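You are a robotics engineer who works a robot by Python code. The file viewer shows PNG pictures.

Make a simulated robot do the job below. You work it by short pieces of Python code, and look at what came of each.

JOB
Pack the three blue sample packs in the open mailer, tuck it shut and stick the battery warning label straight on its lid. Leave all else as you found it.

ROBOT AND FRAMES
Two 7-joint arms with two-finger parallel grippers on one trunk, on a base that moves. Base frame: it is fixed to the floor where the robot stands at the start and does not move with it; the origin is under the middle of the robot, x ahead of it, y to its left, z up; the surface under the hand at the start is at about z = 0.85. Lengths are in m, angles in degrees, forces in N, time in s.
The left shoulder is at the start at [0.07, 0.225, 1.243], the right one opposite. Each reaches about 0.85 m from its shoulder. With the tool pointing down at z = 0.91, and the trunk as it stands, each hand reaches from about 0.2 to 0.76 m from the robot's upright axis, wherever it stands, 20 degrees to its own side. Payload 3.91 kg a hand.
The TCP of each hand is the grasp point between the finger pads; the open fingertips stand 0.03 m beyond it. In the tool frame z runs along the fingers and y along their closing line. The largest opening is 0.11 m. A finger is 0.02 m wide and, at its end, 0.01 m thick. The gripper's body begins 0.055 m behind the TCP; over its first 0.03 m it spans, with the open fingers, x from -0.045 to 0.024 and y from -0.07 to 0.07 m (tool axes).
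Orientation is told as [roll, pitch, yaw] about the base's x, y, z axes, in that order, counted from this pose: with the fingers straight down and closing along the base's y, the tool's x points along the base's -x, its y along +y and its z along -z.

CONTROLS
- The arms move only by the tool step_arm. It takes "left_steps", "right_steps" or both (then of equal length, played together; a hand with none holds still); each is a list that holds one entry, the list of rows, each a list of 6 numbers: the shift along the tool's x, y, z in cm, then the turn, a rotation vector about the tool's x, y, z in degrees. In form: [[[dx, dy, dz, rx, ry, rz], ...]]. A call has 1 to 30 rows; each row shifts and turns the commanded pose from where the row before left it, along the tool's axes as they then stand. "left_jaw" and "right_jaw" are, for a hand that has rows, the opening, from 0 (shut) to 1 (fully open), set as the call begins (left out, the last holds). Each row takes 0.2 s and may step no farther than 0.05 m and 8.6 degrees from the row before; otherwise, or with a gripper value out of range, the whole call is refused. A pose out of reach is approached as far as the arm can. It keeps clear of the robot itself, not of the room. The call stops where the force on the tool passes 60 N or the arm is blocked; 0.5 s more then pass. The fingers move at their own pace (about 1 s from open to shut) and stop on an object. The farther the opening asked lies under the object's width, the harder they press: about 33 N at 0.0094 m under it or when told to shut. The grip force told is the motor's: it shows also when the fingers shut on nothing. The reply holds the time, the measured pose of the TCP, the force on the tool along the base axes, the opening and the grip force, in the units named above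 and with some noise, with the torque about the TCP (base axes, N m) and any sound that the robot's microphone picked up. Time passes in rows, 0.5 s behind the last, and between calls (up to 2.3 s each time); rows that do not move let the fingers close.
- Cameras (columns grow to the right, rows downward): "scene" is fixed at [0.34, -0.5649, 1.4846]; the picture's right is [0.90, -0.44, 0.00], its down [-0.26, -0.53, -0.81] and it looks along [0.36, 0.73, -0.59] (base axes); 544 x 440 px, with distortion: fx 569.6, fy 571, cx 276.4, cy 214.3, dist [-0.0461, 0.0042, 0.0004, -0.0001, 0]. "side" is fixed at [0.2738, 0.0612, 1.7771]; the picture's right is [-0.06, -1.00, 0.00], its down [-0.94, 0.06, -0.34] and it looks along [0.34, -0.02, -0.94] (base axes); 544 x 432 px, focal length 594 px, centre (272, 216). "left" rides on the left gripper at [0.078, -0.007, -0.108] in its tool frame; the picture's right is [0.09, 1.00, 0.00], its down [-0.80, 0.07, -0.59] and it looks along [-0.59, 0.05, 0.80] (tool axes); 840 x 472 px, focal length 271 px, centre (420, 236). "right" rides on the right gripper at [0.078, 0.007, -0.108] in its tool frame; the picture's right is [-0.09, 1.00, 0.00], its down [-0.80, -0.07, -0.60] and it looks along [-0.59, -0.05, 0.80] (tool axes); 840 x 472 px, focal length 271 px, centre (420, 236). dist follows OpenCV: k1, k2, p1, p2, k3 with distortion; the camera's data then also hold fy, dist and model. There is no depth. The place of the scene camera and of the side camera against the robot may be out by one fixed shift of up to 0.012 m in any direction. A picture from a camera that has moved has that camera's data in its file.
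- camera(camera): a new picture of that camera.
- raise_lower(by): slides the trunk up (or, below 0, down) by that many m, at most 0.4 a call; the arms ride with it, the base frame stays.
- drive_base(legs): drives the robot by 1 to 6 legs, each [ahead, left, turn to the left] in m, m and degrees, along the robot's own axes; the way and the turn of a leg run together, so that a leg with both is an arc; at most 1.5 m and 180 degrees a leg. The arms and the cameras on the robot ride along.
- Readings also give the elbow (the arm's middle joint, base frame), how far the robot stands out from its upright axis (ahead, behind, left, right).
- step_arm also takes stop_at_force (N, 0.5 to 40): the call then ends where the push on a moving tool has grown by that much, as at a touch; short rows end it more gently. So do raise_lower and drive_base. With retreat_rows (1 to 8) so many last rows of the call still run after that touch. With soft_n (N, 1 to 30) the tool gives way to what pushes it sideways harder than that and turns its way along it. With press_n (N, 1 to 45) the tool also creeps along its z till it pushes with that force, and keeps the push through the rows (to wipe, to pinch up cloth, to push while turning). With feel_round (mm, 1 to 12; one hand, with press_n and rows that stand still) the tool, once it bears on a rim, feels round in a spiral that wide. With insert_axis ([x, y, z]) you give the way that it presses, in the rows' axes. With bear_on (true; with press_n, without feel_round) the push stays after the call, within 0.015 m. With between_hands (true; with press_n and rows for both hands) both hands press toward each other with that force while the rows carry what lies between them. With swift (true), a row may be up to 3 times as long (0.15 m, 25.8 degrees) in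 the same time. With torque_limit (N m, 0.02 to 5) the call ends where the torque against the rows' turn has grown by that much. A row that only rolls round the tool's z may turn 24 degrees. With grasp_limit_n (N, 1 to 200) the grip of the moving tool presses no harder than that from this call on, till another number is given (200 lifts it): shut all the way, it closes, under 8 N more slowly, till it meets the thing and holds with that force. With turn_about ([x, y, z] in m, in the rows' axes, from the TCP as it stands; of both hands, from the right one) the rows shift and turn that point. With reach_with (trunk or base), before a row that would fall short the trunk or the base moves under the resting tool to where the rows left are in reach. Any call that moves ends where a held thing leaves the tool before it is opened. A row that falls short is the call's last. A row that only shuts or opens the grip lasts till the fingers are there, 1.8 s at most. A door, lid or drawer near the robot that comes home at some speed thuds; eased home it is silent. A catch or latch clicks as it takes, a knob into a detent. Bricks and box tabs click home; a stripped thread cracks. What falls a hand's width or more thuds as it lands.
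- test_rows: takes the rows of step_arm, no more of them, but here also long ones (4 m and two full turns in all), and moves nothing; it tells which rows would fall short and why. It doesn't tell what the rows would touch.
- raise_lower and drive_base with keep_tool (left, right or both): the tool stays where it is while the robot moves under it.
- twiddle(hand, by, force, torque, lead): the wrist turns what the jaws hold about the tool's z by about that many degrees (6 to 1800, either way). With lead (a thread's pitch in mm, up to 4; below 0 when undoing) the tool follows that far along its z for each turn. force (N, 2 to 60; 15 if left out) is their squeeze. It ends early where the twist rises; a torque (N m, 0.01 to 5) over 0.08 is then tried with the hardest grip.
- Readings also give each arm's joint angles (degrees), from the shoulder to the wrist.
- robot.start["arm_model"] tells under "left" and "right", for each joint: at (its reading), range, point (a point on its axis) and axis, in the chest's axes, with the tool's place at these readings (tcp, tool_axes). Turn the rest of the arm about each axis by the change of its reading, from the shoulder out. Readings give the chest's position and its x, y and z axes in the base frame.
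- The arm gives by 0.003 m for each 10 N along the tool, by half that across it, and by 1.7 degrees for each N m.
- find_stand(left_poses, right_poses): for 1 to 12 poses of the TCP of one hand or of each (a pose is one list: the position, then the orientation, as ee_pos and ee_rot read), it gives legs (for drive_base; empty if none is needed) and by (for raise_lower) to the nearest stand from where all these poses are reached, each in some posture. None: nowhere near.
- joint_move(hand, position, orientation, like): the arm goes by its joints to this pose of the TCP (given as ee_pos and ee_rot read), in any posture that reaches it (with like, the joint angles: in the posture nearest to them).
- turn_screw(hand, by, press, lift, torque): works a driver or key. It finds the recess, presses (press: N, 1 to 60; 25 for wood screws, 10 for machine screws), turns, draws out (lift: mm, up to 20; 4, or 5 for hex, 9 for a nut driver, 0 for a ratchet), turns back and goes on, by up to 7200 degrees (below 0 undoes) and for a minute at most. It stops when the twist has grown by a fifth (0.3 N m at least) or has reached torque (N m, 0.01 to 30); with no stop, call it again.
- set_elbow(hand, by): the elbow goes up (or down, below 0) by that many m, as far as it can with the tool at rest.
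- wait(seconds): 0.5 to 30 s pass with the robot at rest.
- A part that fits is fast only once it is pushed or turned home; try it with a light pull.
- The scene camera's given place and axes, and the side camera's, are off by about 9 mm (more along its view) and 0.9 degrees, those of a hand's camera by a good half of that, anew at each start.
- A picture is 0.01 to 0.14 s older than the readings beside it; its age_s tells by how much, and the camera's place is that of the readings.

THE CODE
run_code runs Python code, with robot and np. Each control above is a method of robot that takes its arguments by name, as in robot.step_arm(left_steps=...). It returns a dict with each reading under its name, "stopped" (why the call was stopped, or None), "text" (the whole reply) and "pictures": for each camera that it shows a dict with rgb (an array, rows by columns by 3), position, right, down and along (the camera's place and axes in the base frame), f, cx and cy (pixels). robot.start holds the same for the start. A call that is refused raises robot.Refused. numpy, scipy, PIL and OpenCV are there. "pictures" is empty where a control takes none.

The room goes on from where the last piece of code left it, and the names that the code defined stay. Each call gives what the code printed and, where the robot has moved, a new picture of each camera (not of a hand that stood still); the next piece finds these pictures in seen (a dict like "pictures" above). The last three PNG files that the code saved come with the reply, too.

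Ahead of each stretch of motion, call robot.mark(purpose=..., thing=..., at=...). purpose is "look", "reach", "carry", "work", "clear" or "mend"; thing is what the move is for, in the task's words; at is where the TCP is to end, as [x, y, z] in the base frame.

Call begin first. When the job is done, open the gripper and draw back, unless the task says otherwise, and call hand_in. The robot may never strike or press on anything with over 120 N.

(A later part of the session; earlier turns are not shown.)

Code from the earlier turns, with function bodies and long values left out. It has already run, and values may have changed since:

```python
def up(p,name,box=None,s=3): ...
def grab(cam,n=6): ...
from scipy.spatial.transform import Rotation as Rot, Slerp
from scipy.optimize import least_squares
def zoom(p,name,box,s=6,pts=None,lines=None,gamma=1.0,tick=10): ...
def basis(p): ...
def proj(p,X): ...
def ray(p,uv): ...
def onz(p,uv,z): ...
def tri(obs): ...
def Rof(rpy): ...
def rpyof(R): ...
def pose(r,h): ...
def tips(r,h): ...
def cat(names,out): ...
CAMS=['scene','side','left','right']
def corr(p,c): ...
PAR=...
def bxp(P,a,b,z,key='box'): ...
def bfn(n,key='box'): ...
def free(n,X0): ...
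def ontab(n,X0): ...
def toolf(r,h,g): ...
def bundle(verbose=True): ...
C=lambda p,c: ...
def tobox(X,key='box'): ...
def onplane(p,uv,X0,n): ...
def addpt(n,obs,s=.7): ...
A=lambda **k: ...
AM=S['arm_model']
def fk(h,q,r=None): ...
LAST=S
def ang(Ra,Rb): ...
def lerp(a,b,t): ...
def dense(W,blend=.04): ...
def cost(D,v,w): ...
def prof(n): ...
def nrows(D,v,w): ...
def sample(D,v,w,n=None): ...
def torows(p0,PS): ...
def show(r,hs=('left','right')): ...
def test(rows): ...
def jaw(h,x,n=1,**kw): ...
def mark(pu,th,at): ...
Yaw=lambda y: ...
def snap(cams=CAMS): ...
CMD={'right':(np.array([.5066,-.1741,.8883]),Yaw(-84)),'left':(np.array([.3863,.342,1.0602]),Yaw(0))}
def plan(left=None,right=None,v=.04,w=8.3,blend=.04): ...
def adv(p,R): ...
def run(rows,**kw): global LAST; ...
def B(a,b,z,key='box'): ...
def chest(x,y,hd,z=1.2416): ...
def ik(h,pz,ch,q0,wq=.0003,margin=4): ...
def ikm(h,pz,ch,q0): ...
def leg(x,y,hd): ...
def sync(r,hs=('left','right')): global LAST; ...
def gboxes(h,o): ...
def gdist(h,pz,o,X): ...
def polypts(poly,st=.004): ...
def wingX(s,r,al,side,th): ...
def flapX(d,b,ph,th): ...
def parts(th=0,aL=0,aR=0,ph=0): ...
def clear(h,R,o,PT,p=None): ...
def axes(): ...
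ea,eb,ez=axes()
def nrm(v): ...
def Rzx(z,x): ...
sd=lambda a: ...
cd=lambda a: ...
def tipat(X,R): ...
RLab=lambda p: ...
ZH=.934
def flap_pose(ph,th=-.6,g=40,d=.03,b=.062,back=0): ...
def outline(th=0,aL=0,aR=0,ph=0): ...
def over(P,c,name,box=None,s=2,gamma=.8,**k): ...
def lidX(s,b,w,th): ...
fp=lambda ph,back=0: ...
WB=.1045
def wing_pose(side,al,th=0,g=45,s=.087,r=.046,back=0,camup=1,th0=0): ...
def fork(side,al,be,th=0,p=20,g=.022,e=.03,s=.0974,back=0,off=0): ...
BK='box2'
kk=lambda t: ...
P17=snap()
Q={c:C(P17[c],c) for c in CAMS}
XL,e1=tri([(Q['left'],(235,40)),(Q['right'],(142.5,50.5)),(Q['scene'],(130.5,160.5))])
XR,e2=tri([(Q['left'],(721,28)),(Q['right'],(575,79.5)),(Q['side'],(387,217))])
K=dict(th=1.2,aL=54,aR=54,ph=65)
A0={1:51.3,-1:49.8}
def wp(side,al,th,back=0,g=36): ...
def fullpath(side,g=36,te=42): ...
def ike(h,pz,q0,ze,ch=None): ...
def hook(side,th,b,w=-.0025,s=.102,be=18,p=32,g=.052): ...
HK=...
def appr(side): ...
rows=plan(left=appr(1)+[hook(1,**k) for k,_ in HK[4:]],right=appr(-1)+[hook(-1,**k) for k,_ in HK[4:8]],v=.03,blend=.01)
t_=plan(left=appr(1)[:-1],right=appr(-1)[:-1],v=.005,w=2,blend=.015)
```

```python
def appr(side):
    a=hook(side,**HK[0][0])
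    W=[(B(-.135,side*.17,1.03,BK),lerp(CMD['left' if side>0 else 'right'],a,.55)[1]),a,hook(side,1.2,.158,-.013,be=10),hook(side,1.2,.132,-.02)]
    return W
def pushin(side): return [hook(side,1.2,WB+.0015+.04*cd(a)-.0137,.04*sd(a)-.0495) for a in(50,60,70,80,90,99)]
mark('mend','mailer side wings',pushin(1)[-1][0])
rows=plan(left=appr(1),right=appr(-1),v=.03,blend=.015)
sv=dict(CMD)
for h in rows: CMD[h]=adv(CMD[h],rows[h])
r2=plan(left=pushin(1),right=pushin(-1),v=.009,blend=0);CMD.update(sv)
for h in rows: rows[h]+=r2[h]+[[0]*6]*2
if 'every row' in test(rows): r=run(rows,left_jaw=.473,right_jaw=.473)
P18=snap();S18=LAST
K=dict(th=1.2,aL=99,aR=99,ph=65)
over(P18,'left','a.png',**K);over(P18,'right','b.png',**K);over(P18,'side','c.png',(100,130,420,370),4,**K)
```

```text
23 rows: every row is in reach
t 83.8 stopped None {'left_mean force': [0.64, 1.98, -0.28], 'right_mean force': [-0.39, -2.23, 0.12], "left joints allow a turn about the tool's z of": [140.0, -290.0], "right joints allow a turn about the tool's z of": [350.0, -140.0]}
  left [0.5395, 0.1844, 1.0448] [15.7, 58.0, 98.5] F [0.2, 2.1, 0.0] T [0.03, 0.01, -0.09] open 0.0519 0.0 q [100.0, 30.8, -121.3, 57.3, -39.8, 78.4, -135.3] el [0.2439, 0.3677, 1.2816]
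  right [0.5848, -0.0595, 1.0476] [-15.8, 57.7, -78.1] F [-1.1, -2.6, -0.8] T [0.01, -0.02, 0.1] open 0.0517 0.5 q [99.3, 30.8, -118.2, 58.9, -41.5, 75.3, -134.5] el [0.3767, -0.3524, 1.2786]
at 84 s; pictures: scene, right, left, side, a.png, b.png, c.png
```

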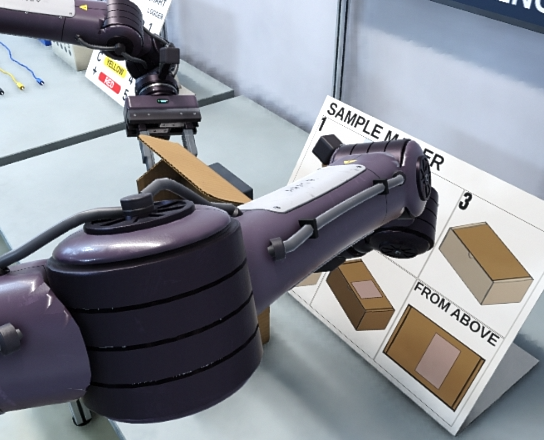

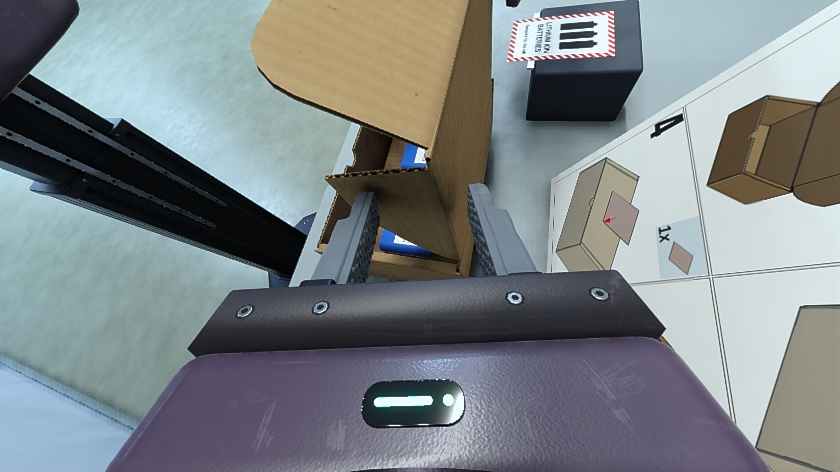

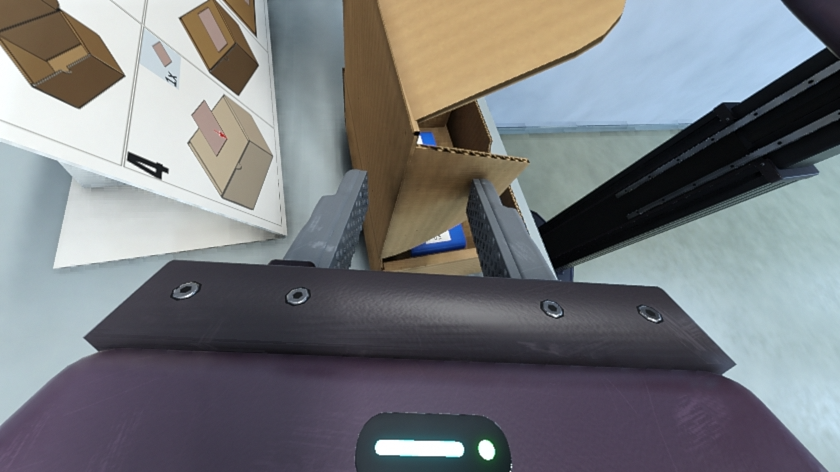

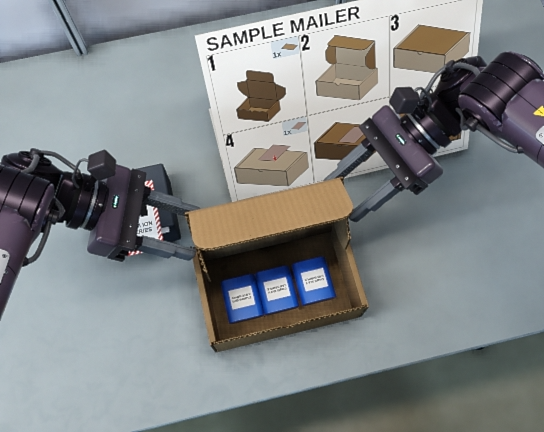

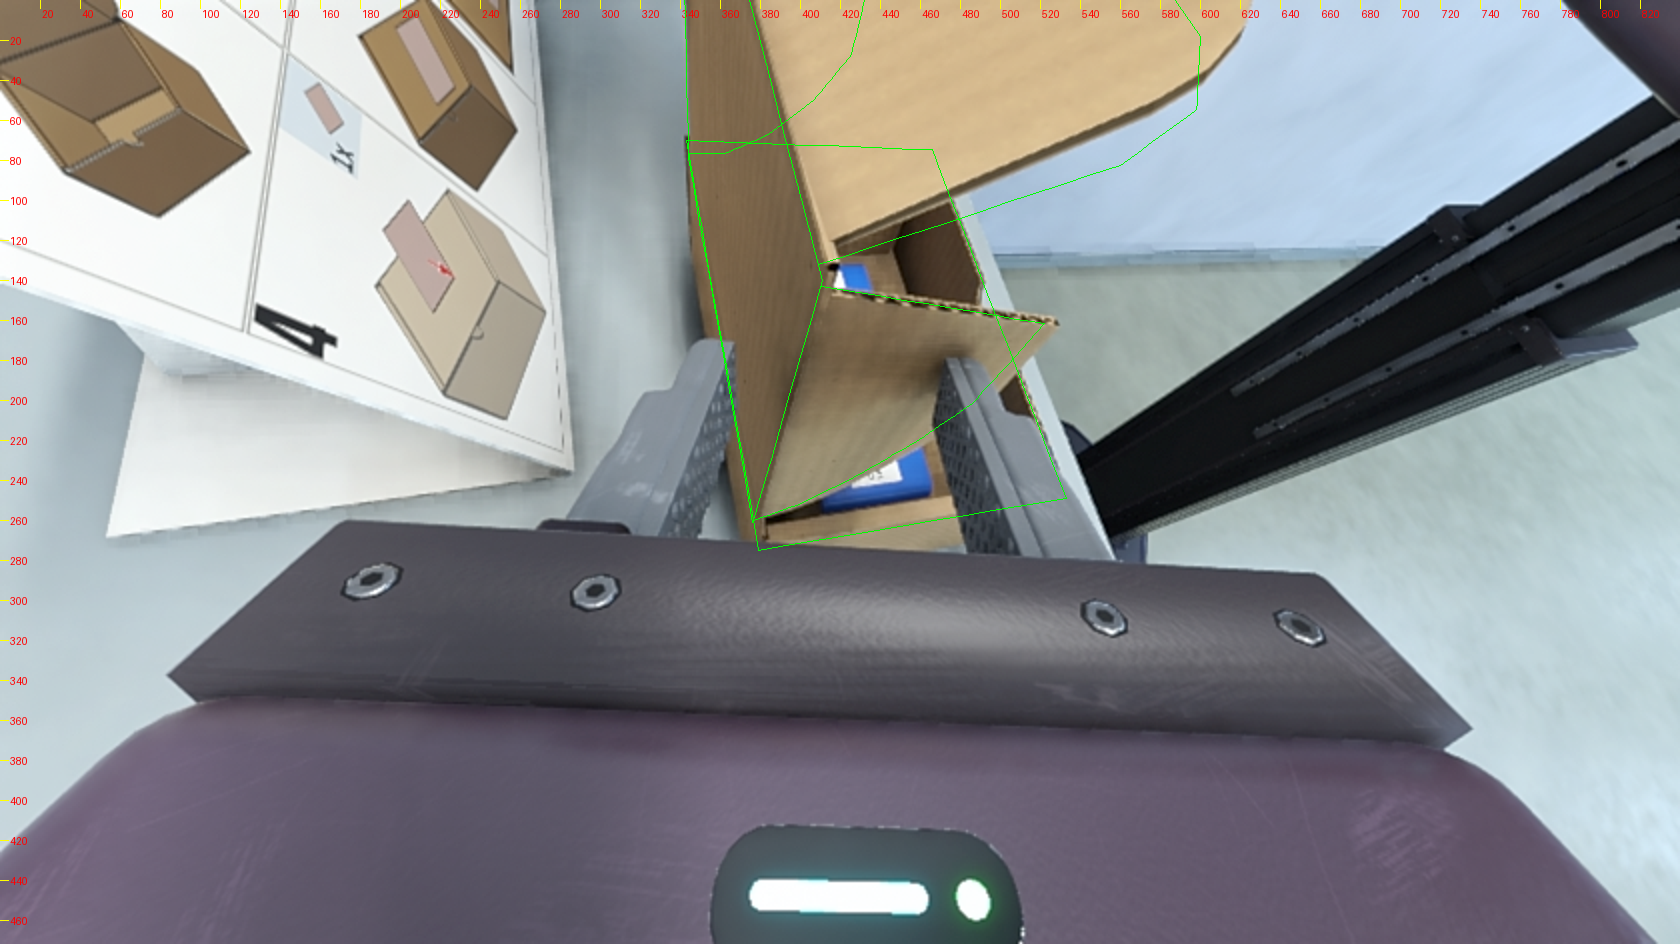

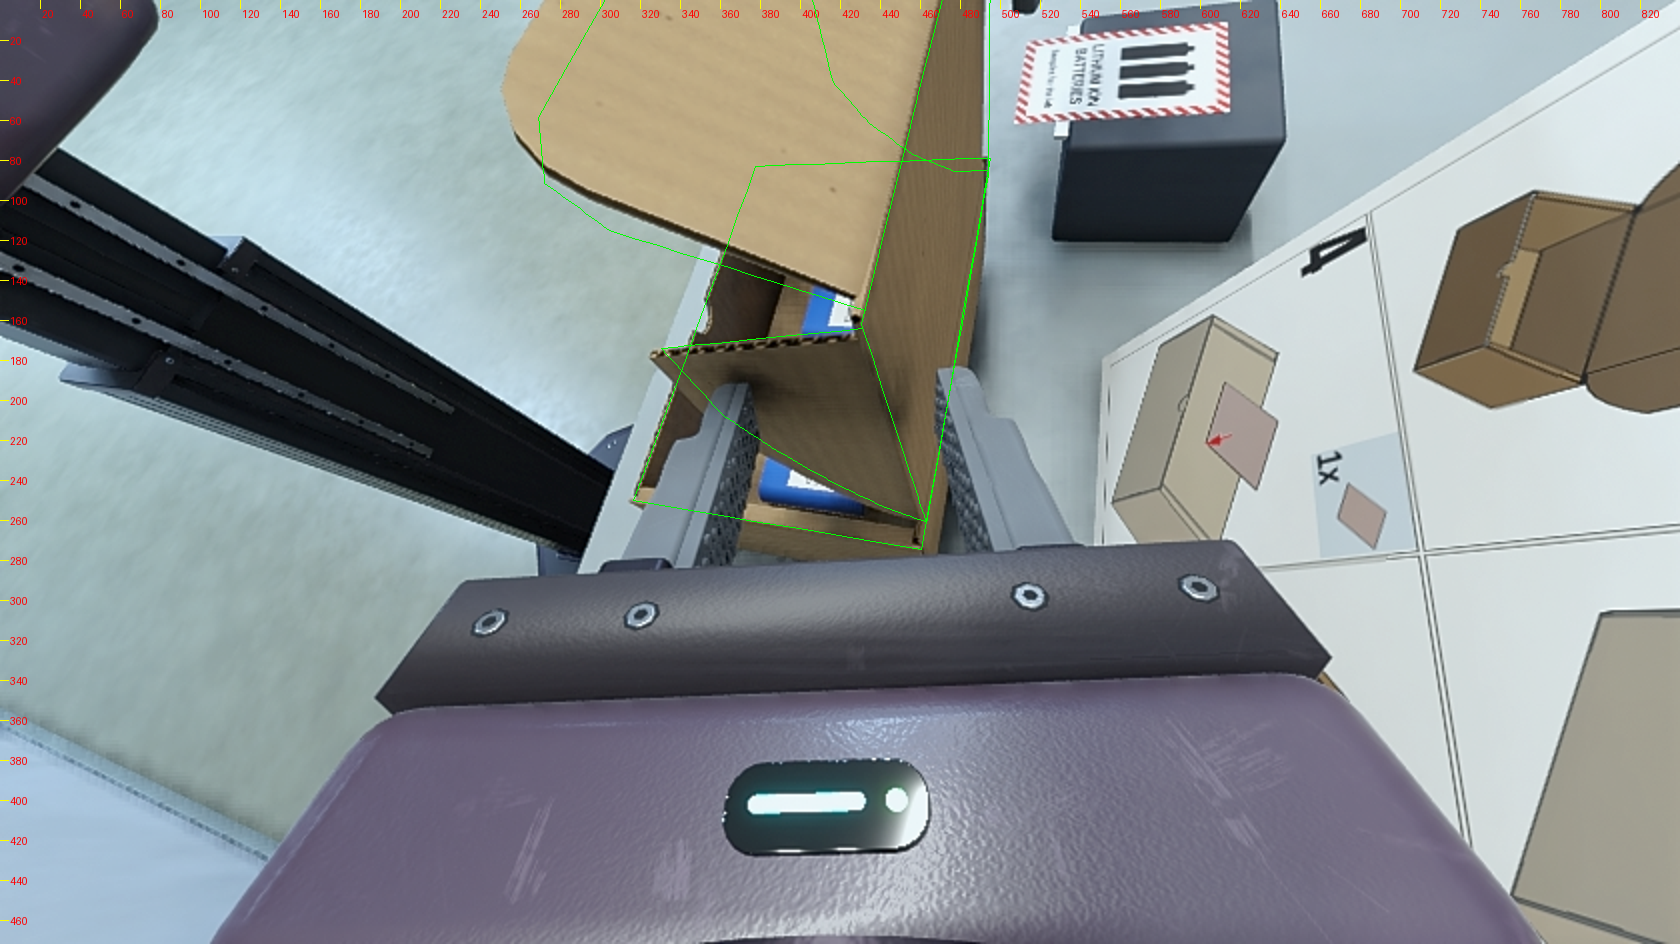

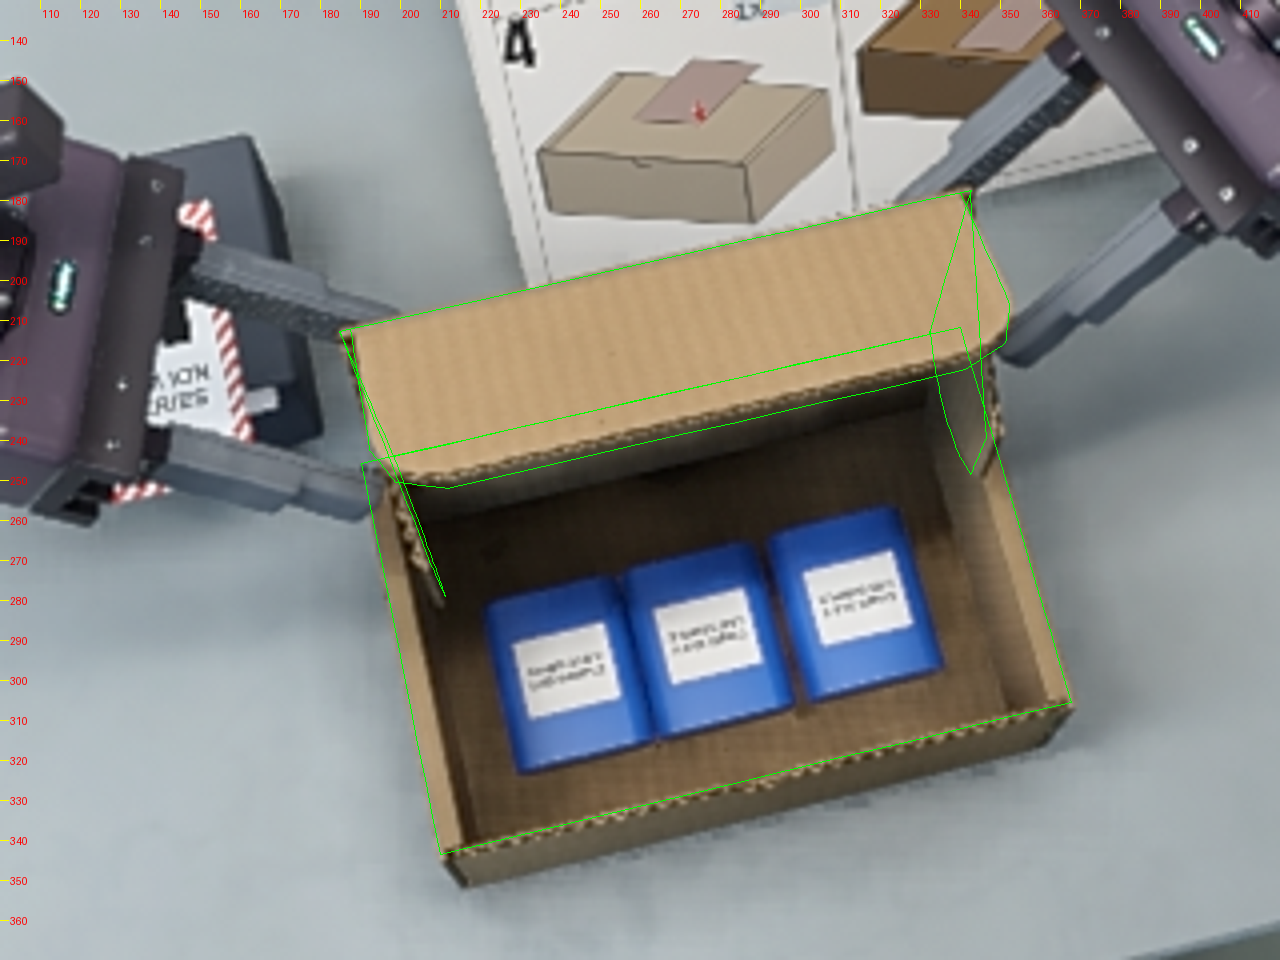

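```python
mark('work','mailer lid',hook(1,50,.085,-.003)[0])
TT=np.linspace(4,28,7)
rows=plan(left=[hook(1,t,.085,-.003) for t in TT],right=[hook(-1,t,.0845,-.003) for t in TT],v=.008,w=4,blend=0)
for h in rows: rows[h]+=[[0]*6]*3
r=run(rows)
P19=snap();S19=LAST
K=dict(th=28,aL=98,aR=98,ph=60)
over(P19,'left','a.png',**K);over(P19,'right','b.png',**K);over(P19,'side','c.png',(100,150,420,390),4,**K)
```

```text
t 86.5 stopped None {'left_mean force': [0.55, 1.27, 1.27], 'right_mean force': [1.12, -1.25, 1.71], "left joints allow a turn about the tool's z of": [40.0, -340.0], "right joints allow a turn about the tool's z of": [340.0, -40.0]}
  left [0.4849, 0.1713, 1.0269] [-27.1, 48.5, 63.7] F [1.4, 1.5, 0.8] T [0.0, -0.04, -0.04] open 0.0526 0.2 q [101.6, 53.3, -115.4, 91.8, -31.4, 46.0, -146.3] el [0.1546, 0.4407, 1.276]
  right [0.5293, -0.0677, 1.0264] [27.3, 48.3, -42.7] F [1.0, -1.2, 2.0] T [0.04, 0.03, 0.03] open 0.0518 1.8 q [98.1, 53.0, -110.3, 92.8, -33.7, 42.8, -146.1] el [0.3248, -0.4536, 1.2651]
at 87 s; pictures: scene, right, left, side, a.png, b.png, c.png
```

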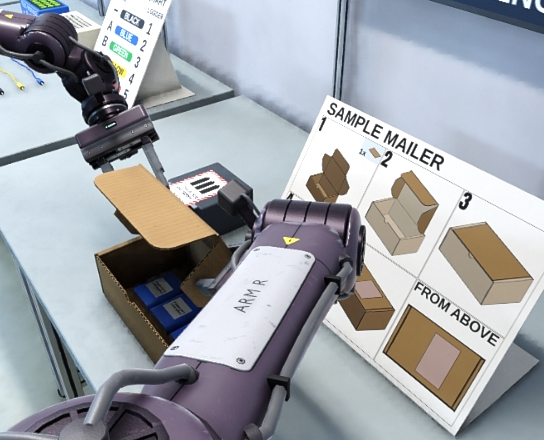

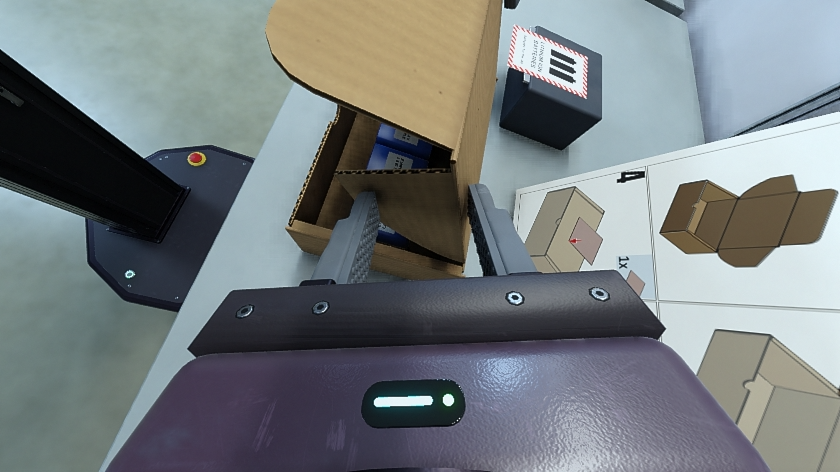

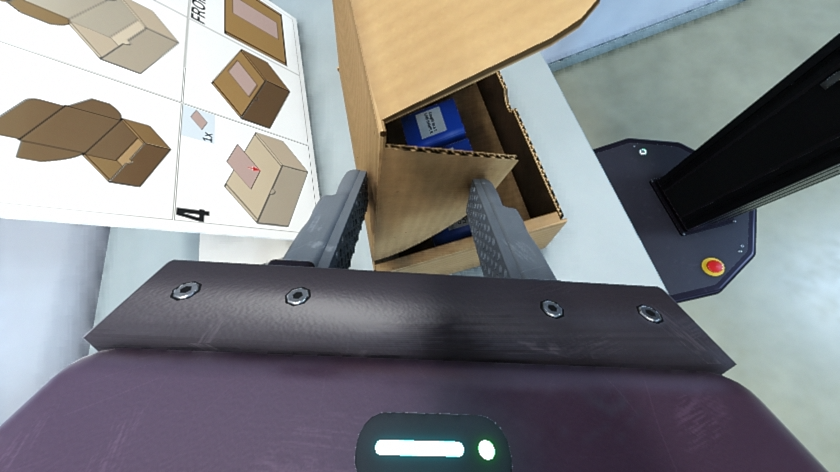

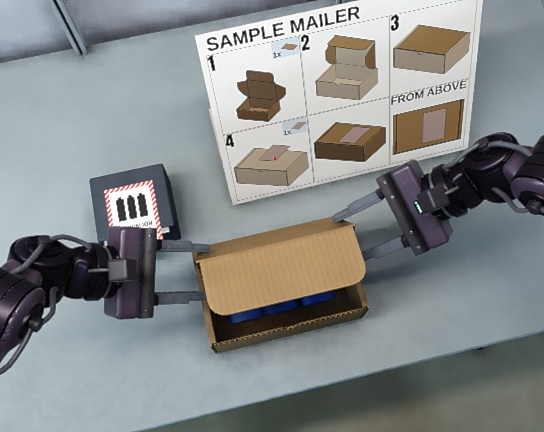

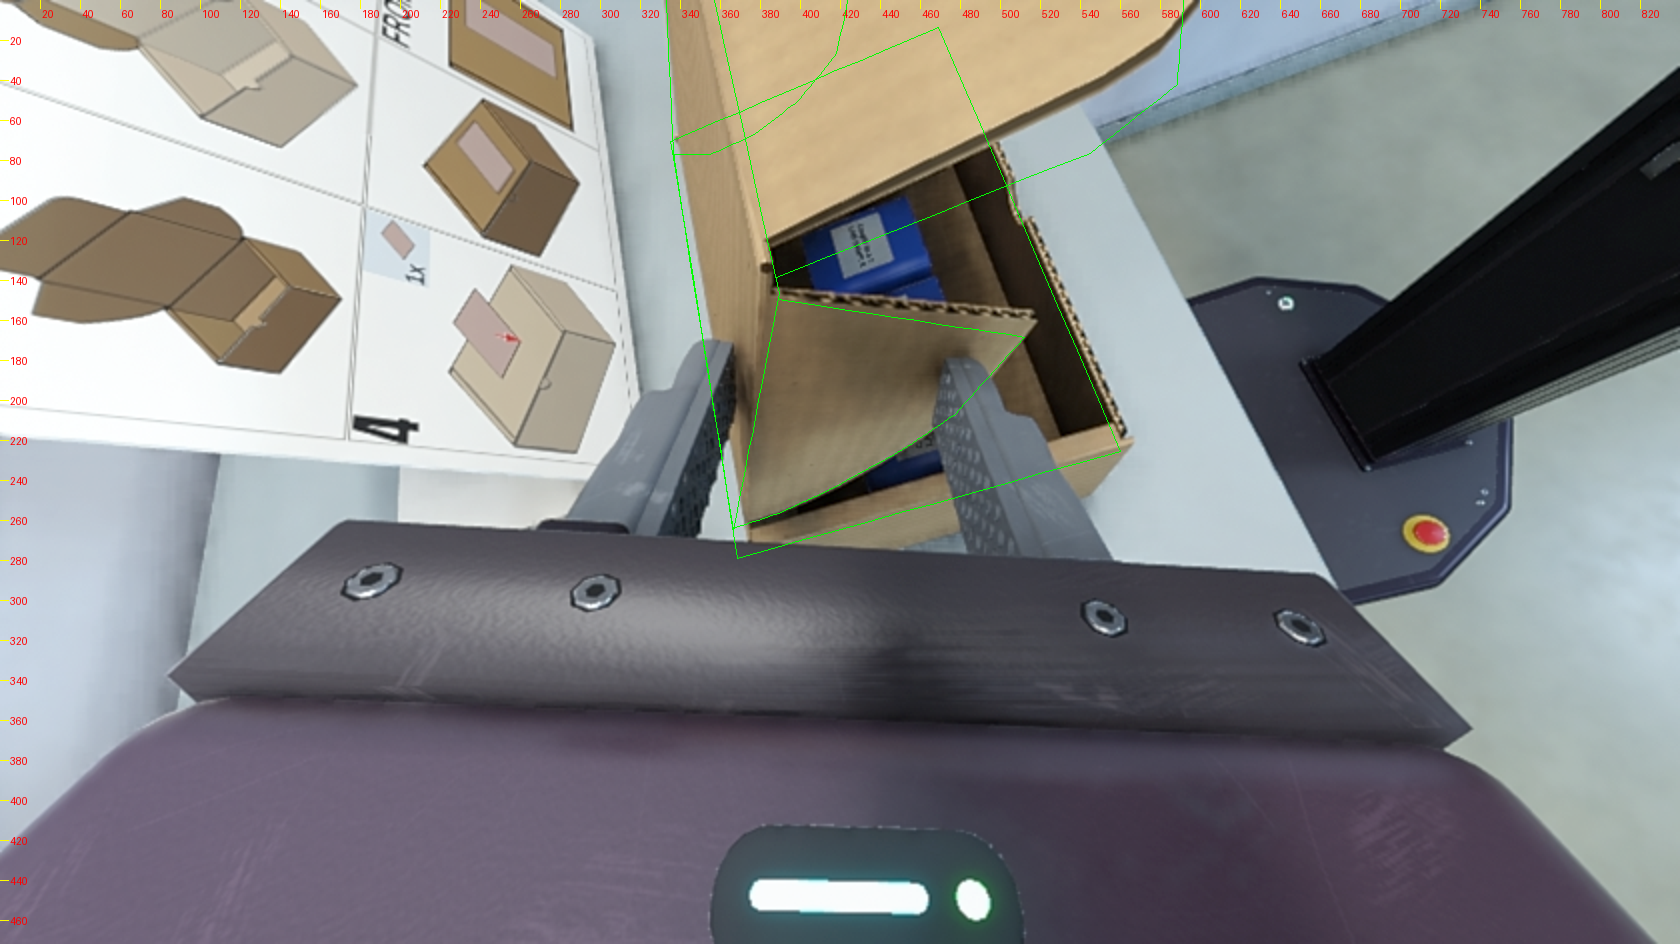

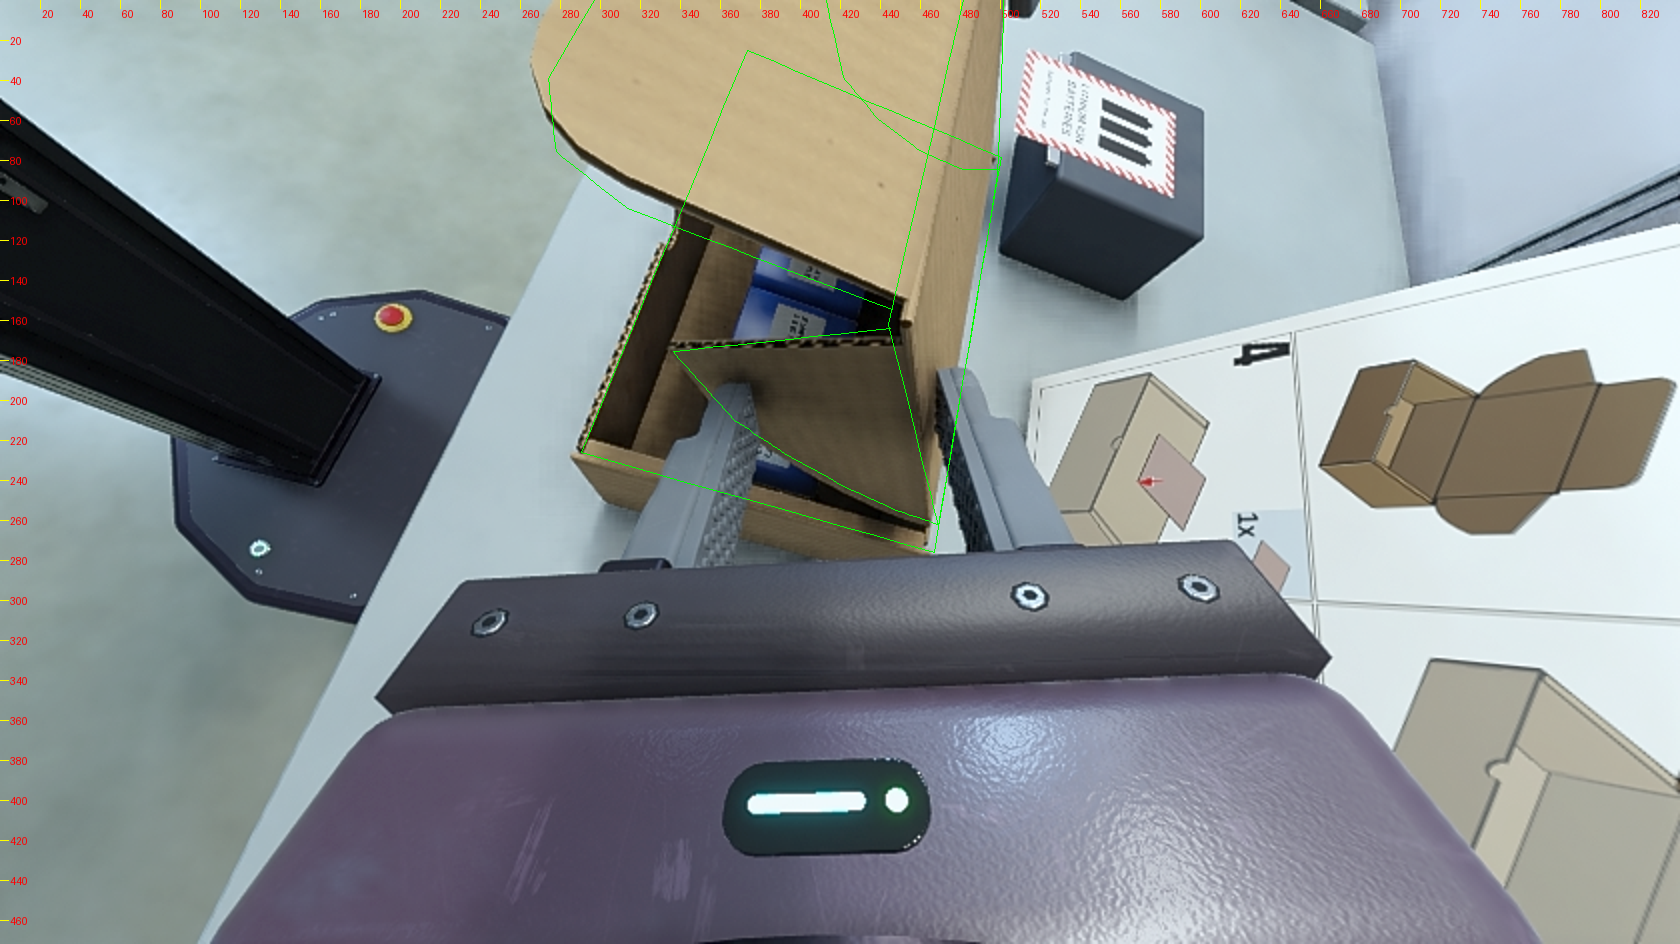

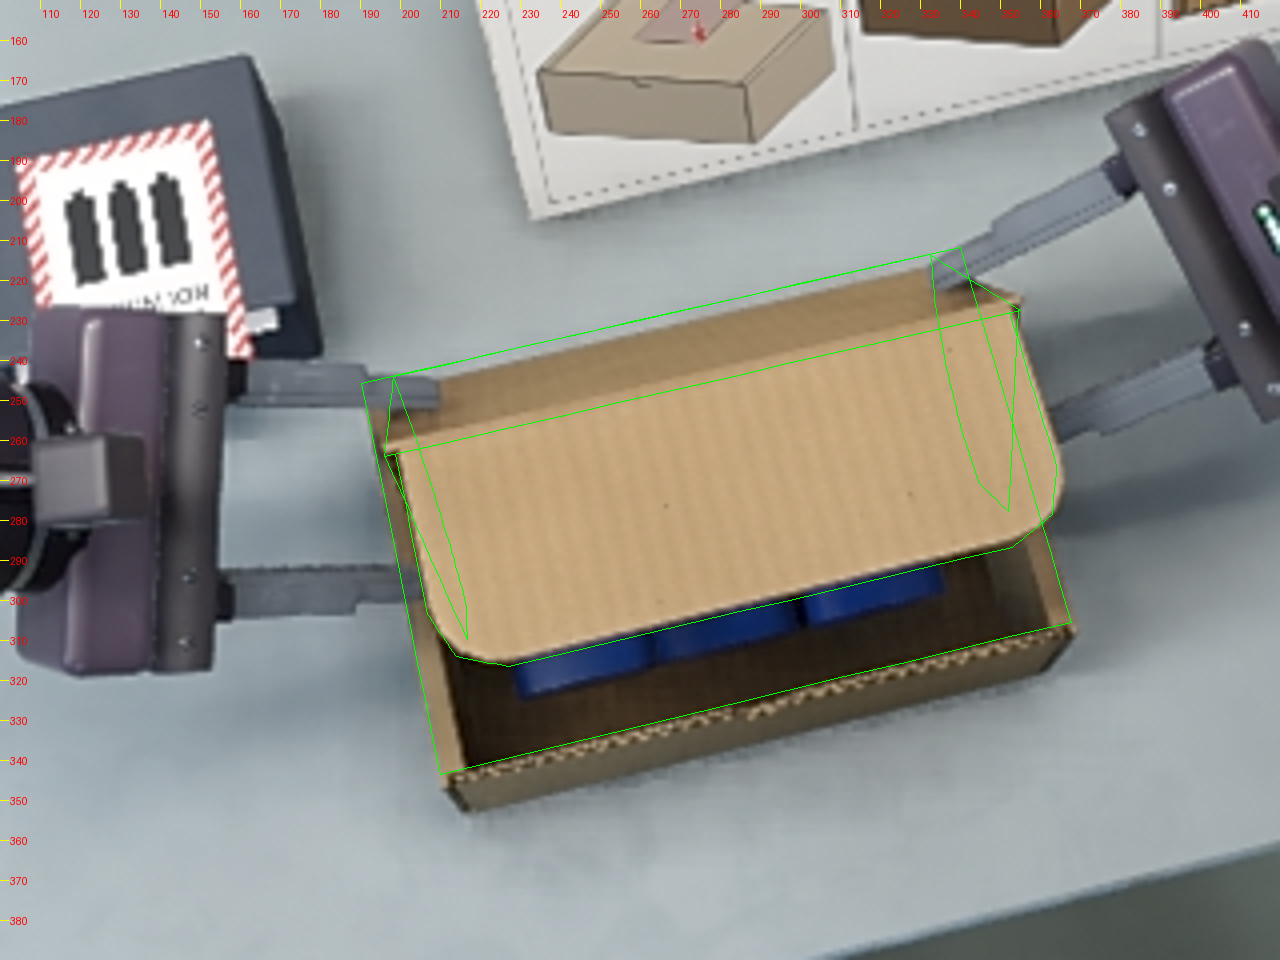

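```python
PAR['box2'][:2]+=-ea[:2]*.0015
TT=np.linspace(31,48,6)
rows=plan(left=[hook(1,t,.085,-.003) for t in TT],right=[hook(-1,t,.0845,-.003) for t in TT],v=.008,w=4,blend=0)
for h in rows: rows[h]+=[[0]*6]*3
if 'every row' in test(rows): r=run(rows)
P20=snap();S20=LAST
K=dict(th=47,aL=98,aR=98,ph=60)
over(P20,'left','a.png',**K);over(P20,'right','b.png',**K);over(P20,'side','c.png',(100,150,420,390),4,**K)
```

```text
10 rows: every row is in reach
t 88.6 stopped None {'left_mean force': [1.36, 1.08, 1.88], 'right_mean force': [0.27, -1.56, 1.02], "left joints allow a turn about the tool's z of": [10.0, -350.0], "right joints allow a turn about the tool's z of": [350.0, -10.0]}
  left [0.4546, 0.1672, 0.9997] [-46.4, 34.5, 51.0] F [0.9, 1.2, 2.0] T [0.0, -0.07, 0.0] open 0.0525 0.7 q [98.7, 63.8, -117.6, 106.6, -21.3, 28.1, -161.1] el [0.1041, 0.4609, 1.2585]
  right [0.4996, -0.0725, 0.9996] [46.6, 34.5, -29.7] F [-0.4, -2.4, 0.6] T [-0.03, 0.03, 0.02] open 0.0515 0.2 q [94.4, 62.9, -112.3, 107.5, -22.8, 25.2, -160.7] el [0.2881, -0.487, 1.2451]
at 89 s; pictures: scene, right, left, side, a.png, b.png, c.png
```

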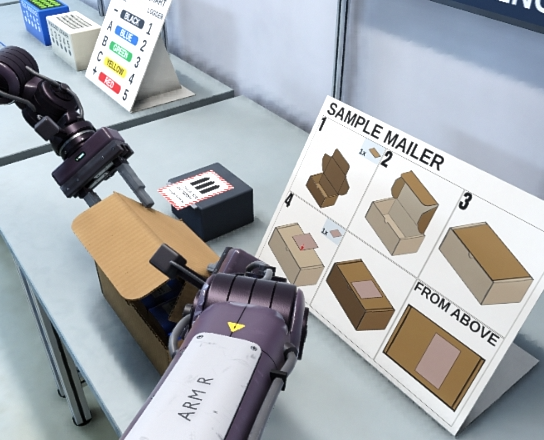

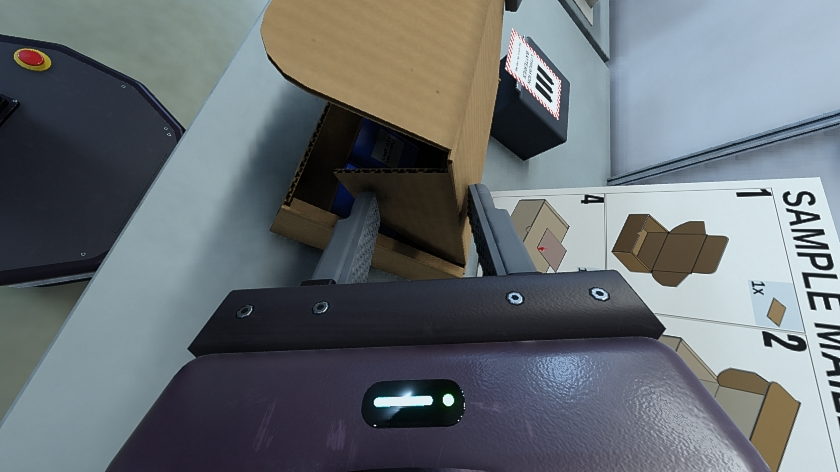

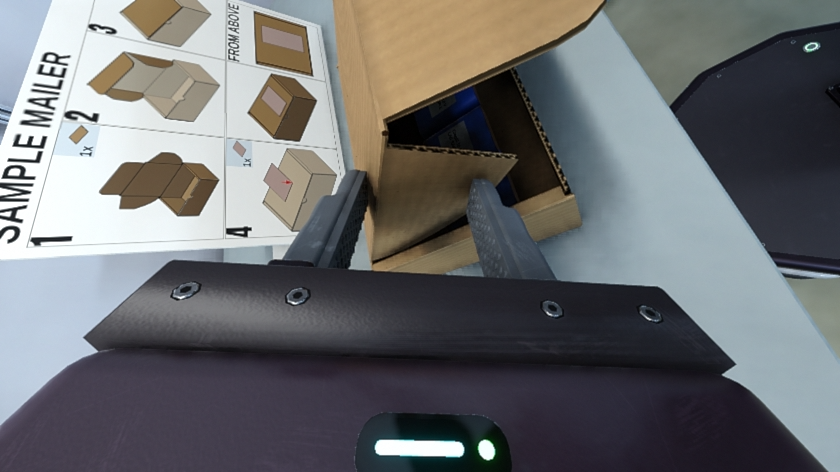

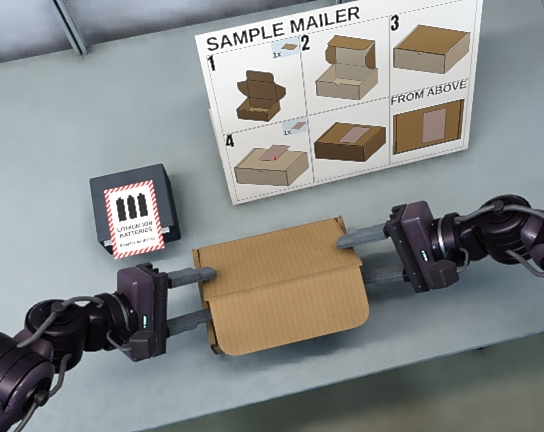

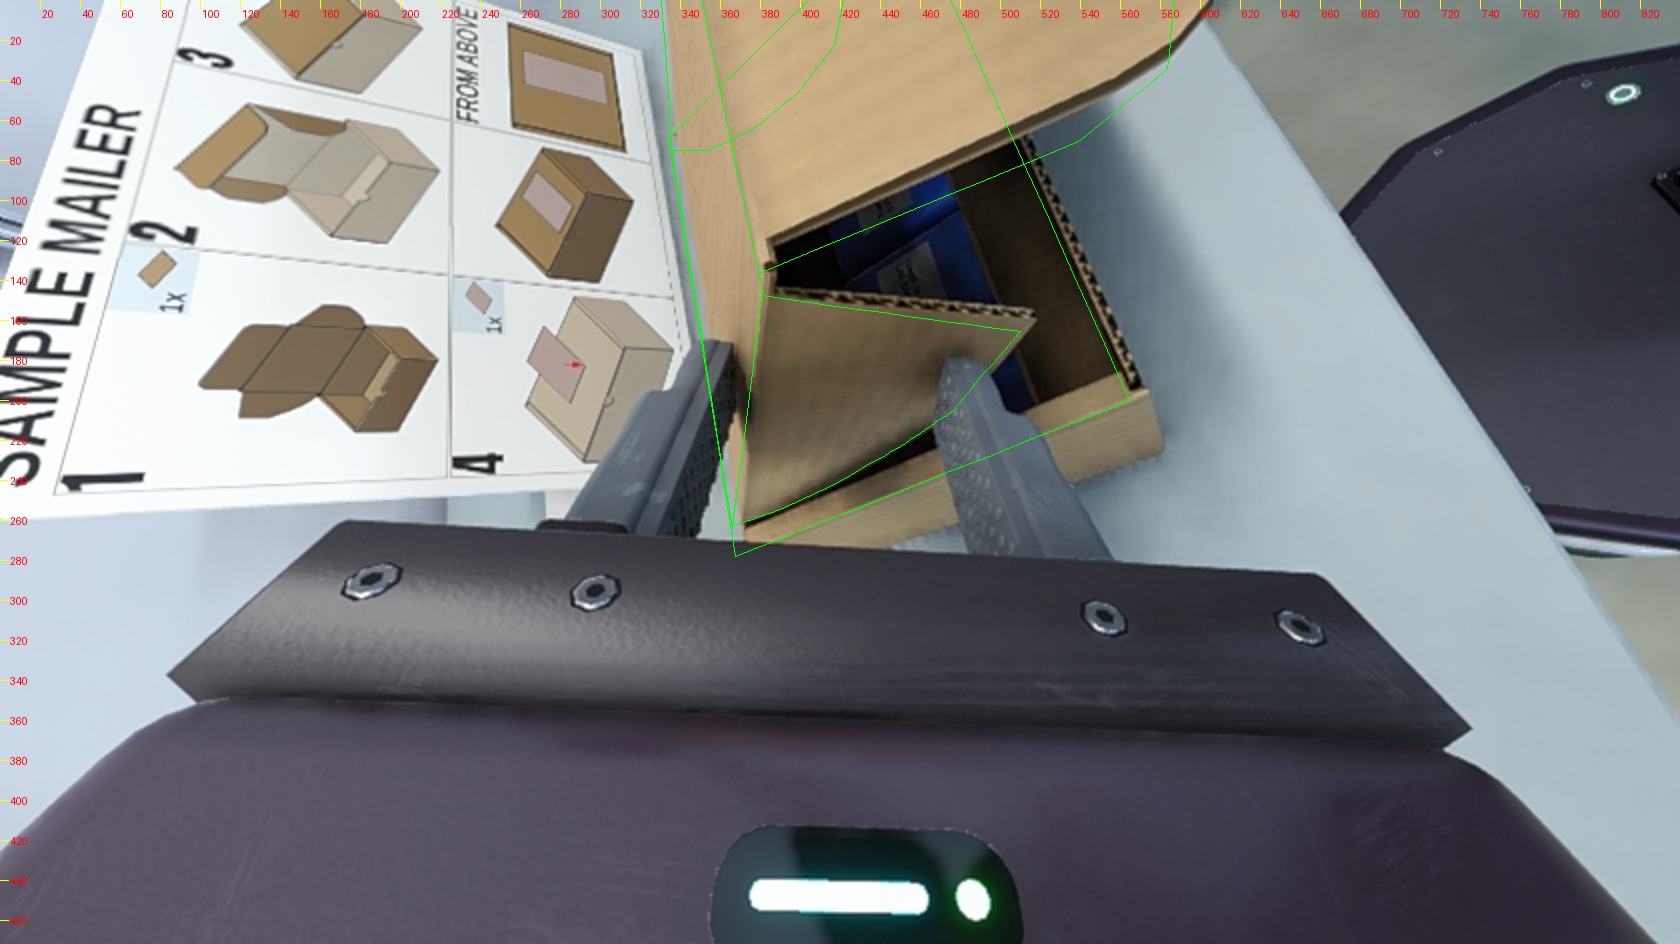

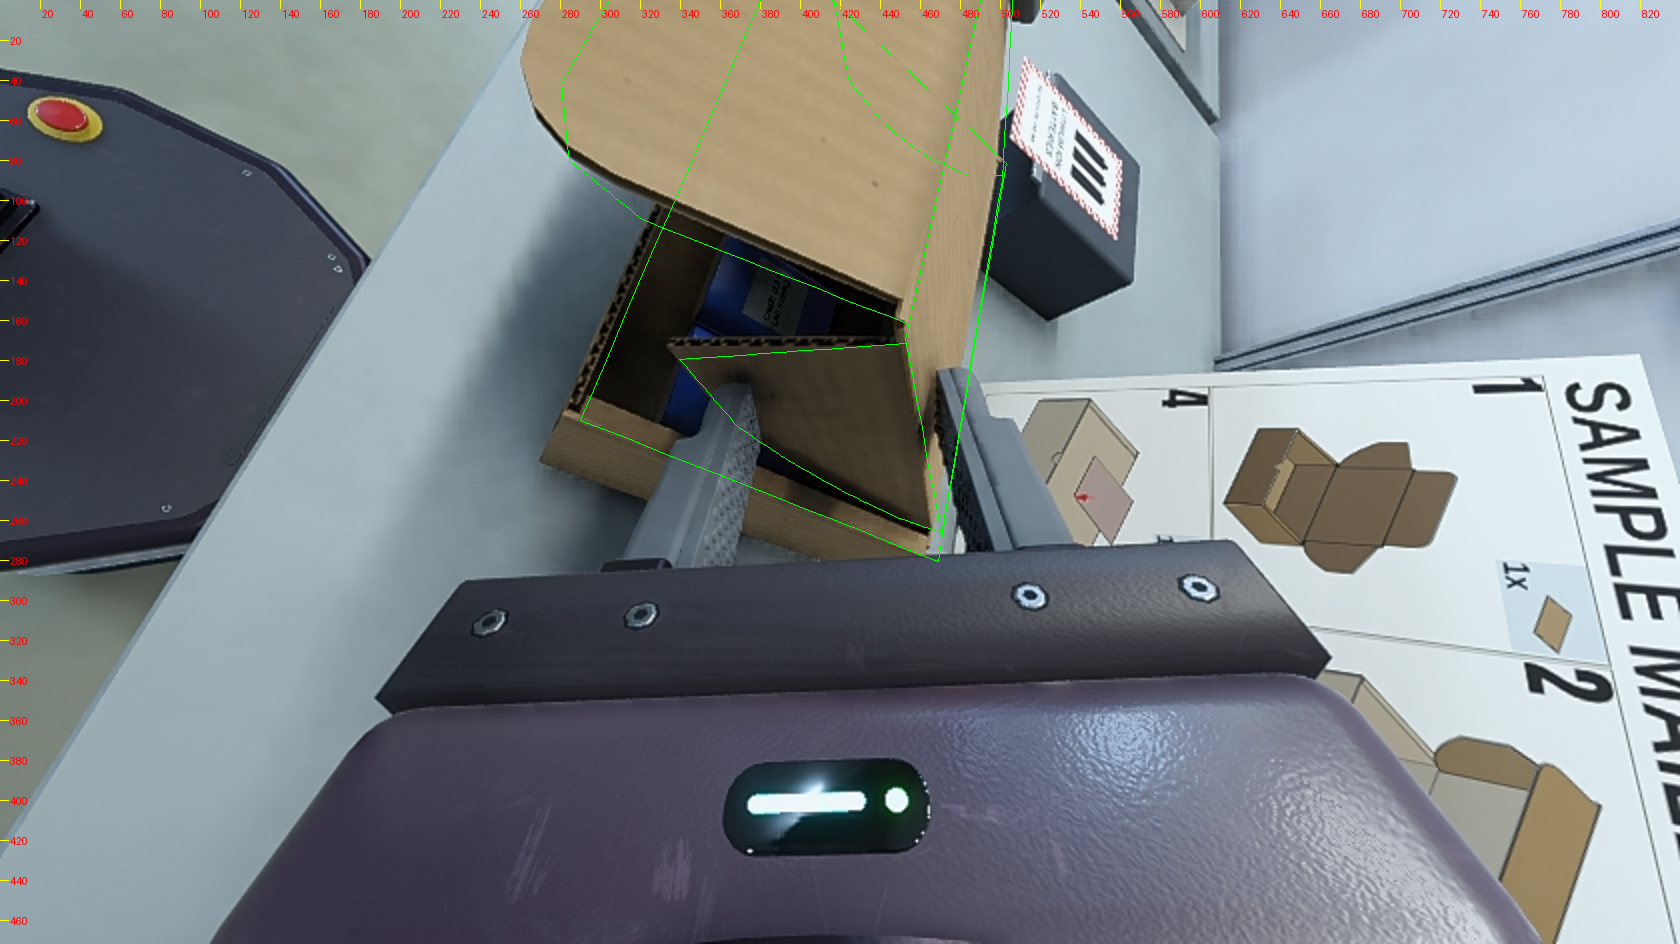

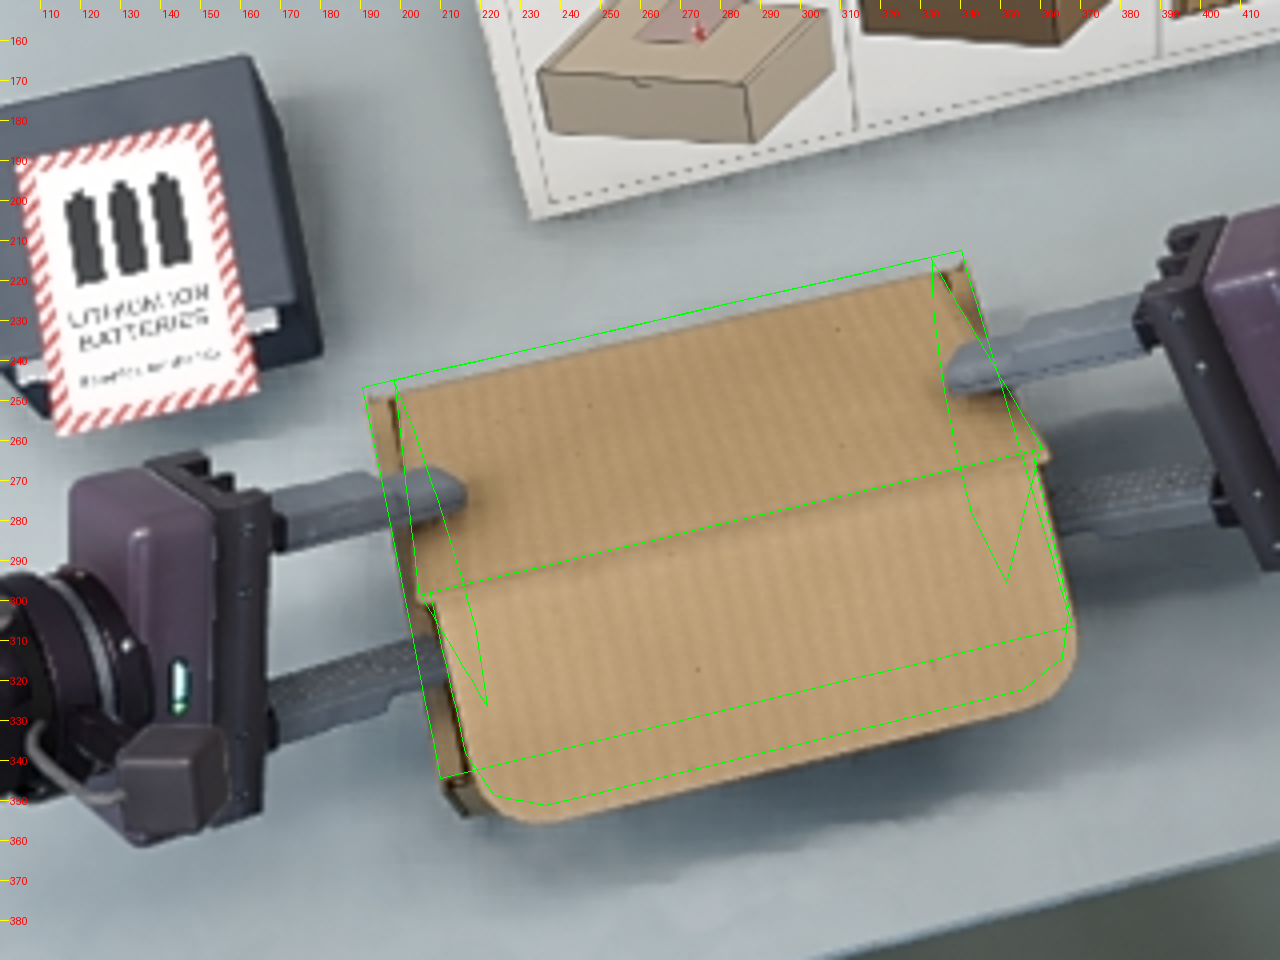

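```python
def fitbox(P,obs,key='box2'):
    Q={c:C(P[c],c) for c in P}
    def f(x):
        PP=dict(PAR);PP[key]=x
        return np.concatenate([proj(Q[c],bfn(n,key)(PP))[0]-uv for c,n,uv in obs])
    s=least_squares(f,PAR[key],x_scale=.01);print('box',s.x,np.degrees(s.x[2]),'moved',tobox(np.r_[s.x[:2],0])[:2],s.fun.round(1));PAR[key]=s.x
fitbox(P20,[('left','FLt',(574,194.5)),('left','FLb',(582,225)),('right','FRt',(280.5,206)),('right','FRb',(270,230.5)),('side','BLt',(191.3,249.3)),('side','BRt',(341,215.3)),('side','FLt',(210.5,346.3))])
ea,eb,ez=axes();Q={c:C(P20[c],c) for c in CAMS}
def az(c,uv,b):
    X=onplane(Q[c],uv,B(0,b,0,BK),eb);return np.array([tobox(X,BK)[0],X[2]-.935])
for n,o in dict(lidL=[('left',(384.5,132.5)),('side',(204.3,300))],lidR=[('right',(449.5,161.5)),('side',(362,264))]).items():
    X,e=tri([(Q[c],uv) for c,uv in o]);print(n,tobox(X,BK)[:2],X[2]-.935,e)
print('flap L',[az('left',uv,.101) for uv in[(385,121),(450,89),(510,60)]])
print('flap R',[az('right',uv,-.101) for uv in[(449,151),(380,120),(320,93)]])
print('wing',az('left',(517,158),.096),az('right',(334.5,171),-.096))
print('wall in',az('left',(561,186),.1078),az('right',(292,198),-.1078))
for z in(1.005,1.012,1.02): print(z-.935,[tobox(onz(Q['side'],uv,z),BK)[:2] for uv in[(240,355),(350,328)]],[tobox(onz(Q['scene'],uv,z),BK)[:2] for uv in[(77,230),(118,291)]])
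zoom(P20['scene'],'a.png',(40,150,260,390),6)
zoom(P20['left'],'t1.png',(490,130,600,240),7,gamma=.7);zoom(P20['right'],'t2.png',(250,130,360,240),7,gamma=.7);cat(['t1.png','t2.png'],'b.png')
```

```text
box [0.5628 0.0619 0.1792] 10.265283845161477 moved [-0.0037 -0.0007] [-0.1  1.6  0.7  0.7  0.5  1.3 -1.1  0.7  0.4  0.2  0.7  0.3  0.6  1.5]
lidL [-0.1043  0.1053] 0.10133973887074776 [array([-2.9,  2.4]), array([0.5, 0.8])]
lidR [-0.1044 -0.1043] 0.1007538933899692 [array([0.9, 0.7]), array([-0. ,  0.3])]
flap L [array([-0.1066,  0.1011]), array([-0.1282,  0.0962]), array([-0.1455,  0.0921])]
flap R [array([-0.1067,  0.1017]), array([-0.1332,  0.0952]), array([-0.1535,  0.0903])]
wing [-0.1326  0.0285] [-0.1331  0.0333]
wall in [-0.1456 -0.0024] [-0.1457 -0.0028]
0.06999999999999984 [array([-0.1774,  0.0767]), array([-0.1767, -0.0713])] [array([-0.1692,  0.0928]), array([-0.1748, -0.0548])]
0.07699999999999996 [array([-0.1783,  0.0765]), array([-0.1776, -0.0702])] [array([-0.1715,  0.083 ]), array([-0.177 , -0.0625])]
0.08499999999999996 [array([-0.1793,  0.0763]), array([-0.1786, -0.0689])] [array([-0.1742,  0.0718]), array([-0.1796, -0.0712])]
at 89 s; pictures: a.png, b.png
```

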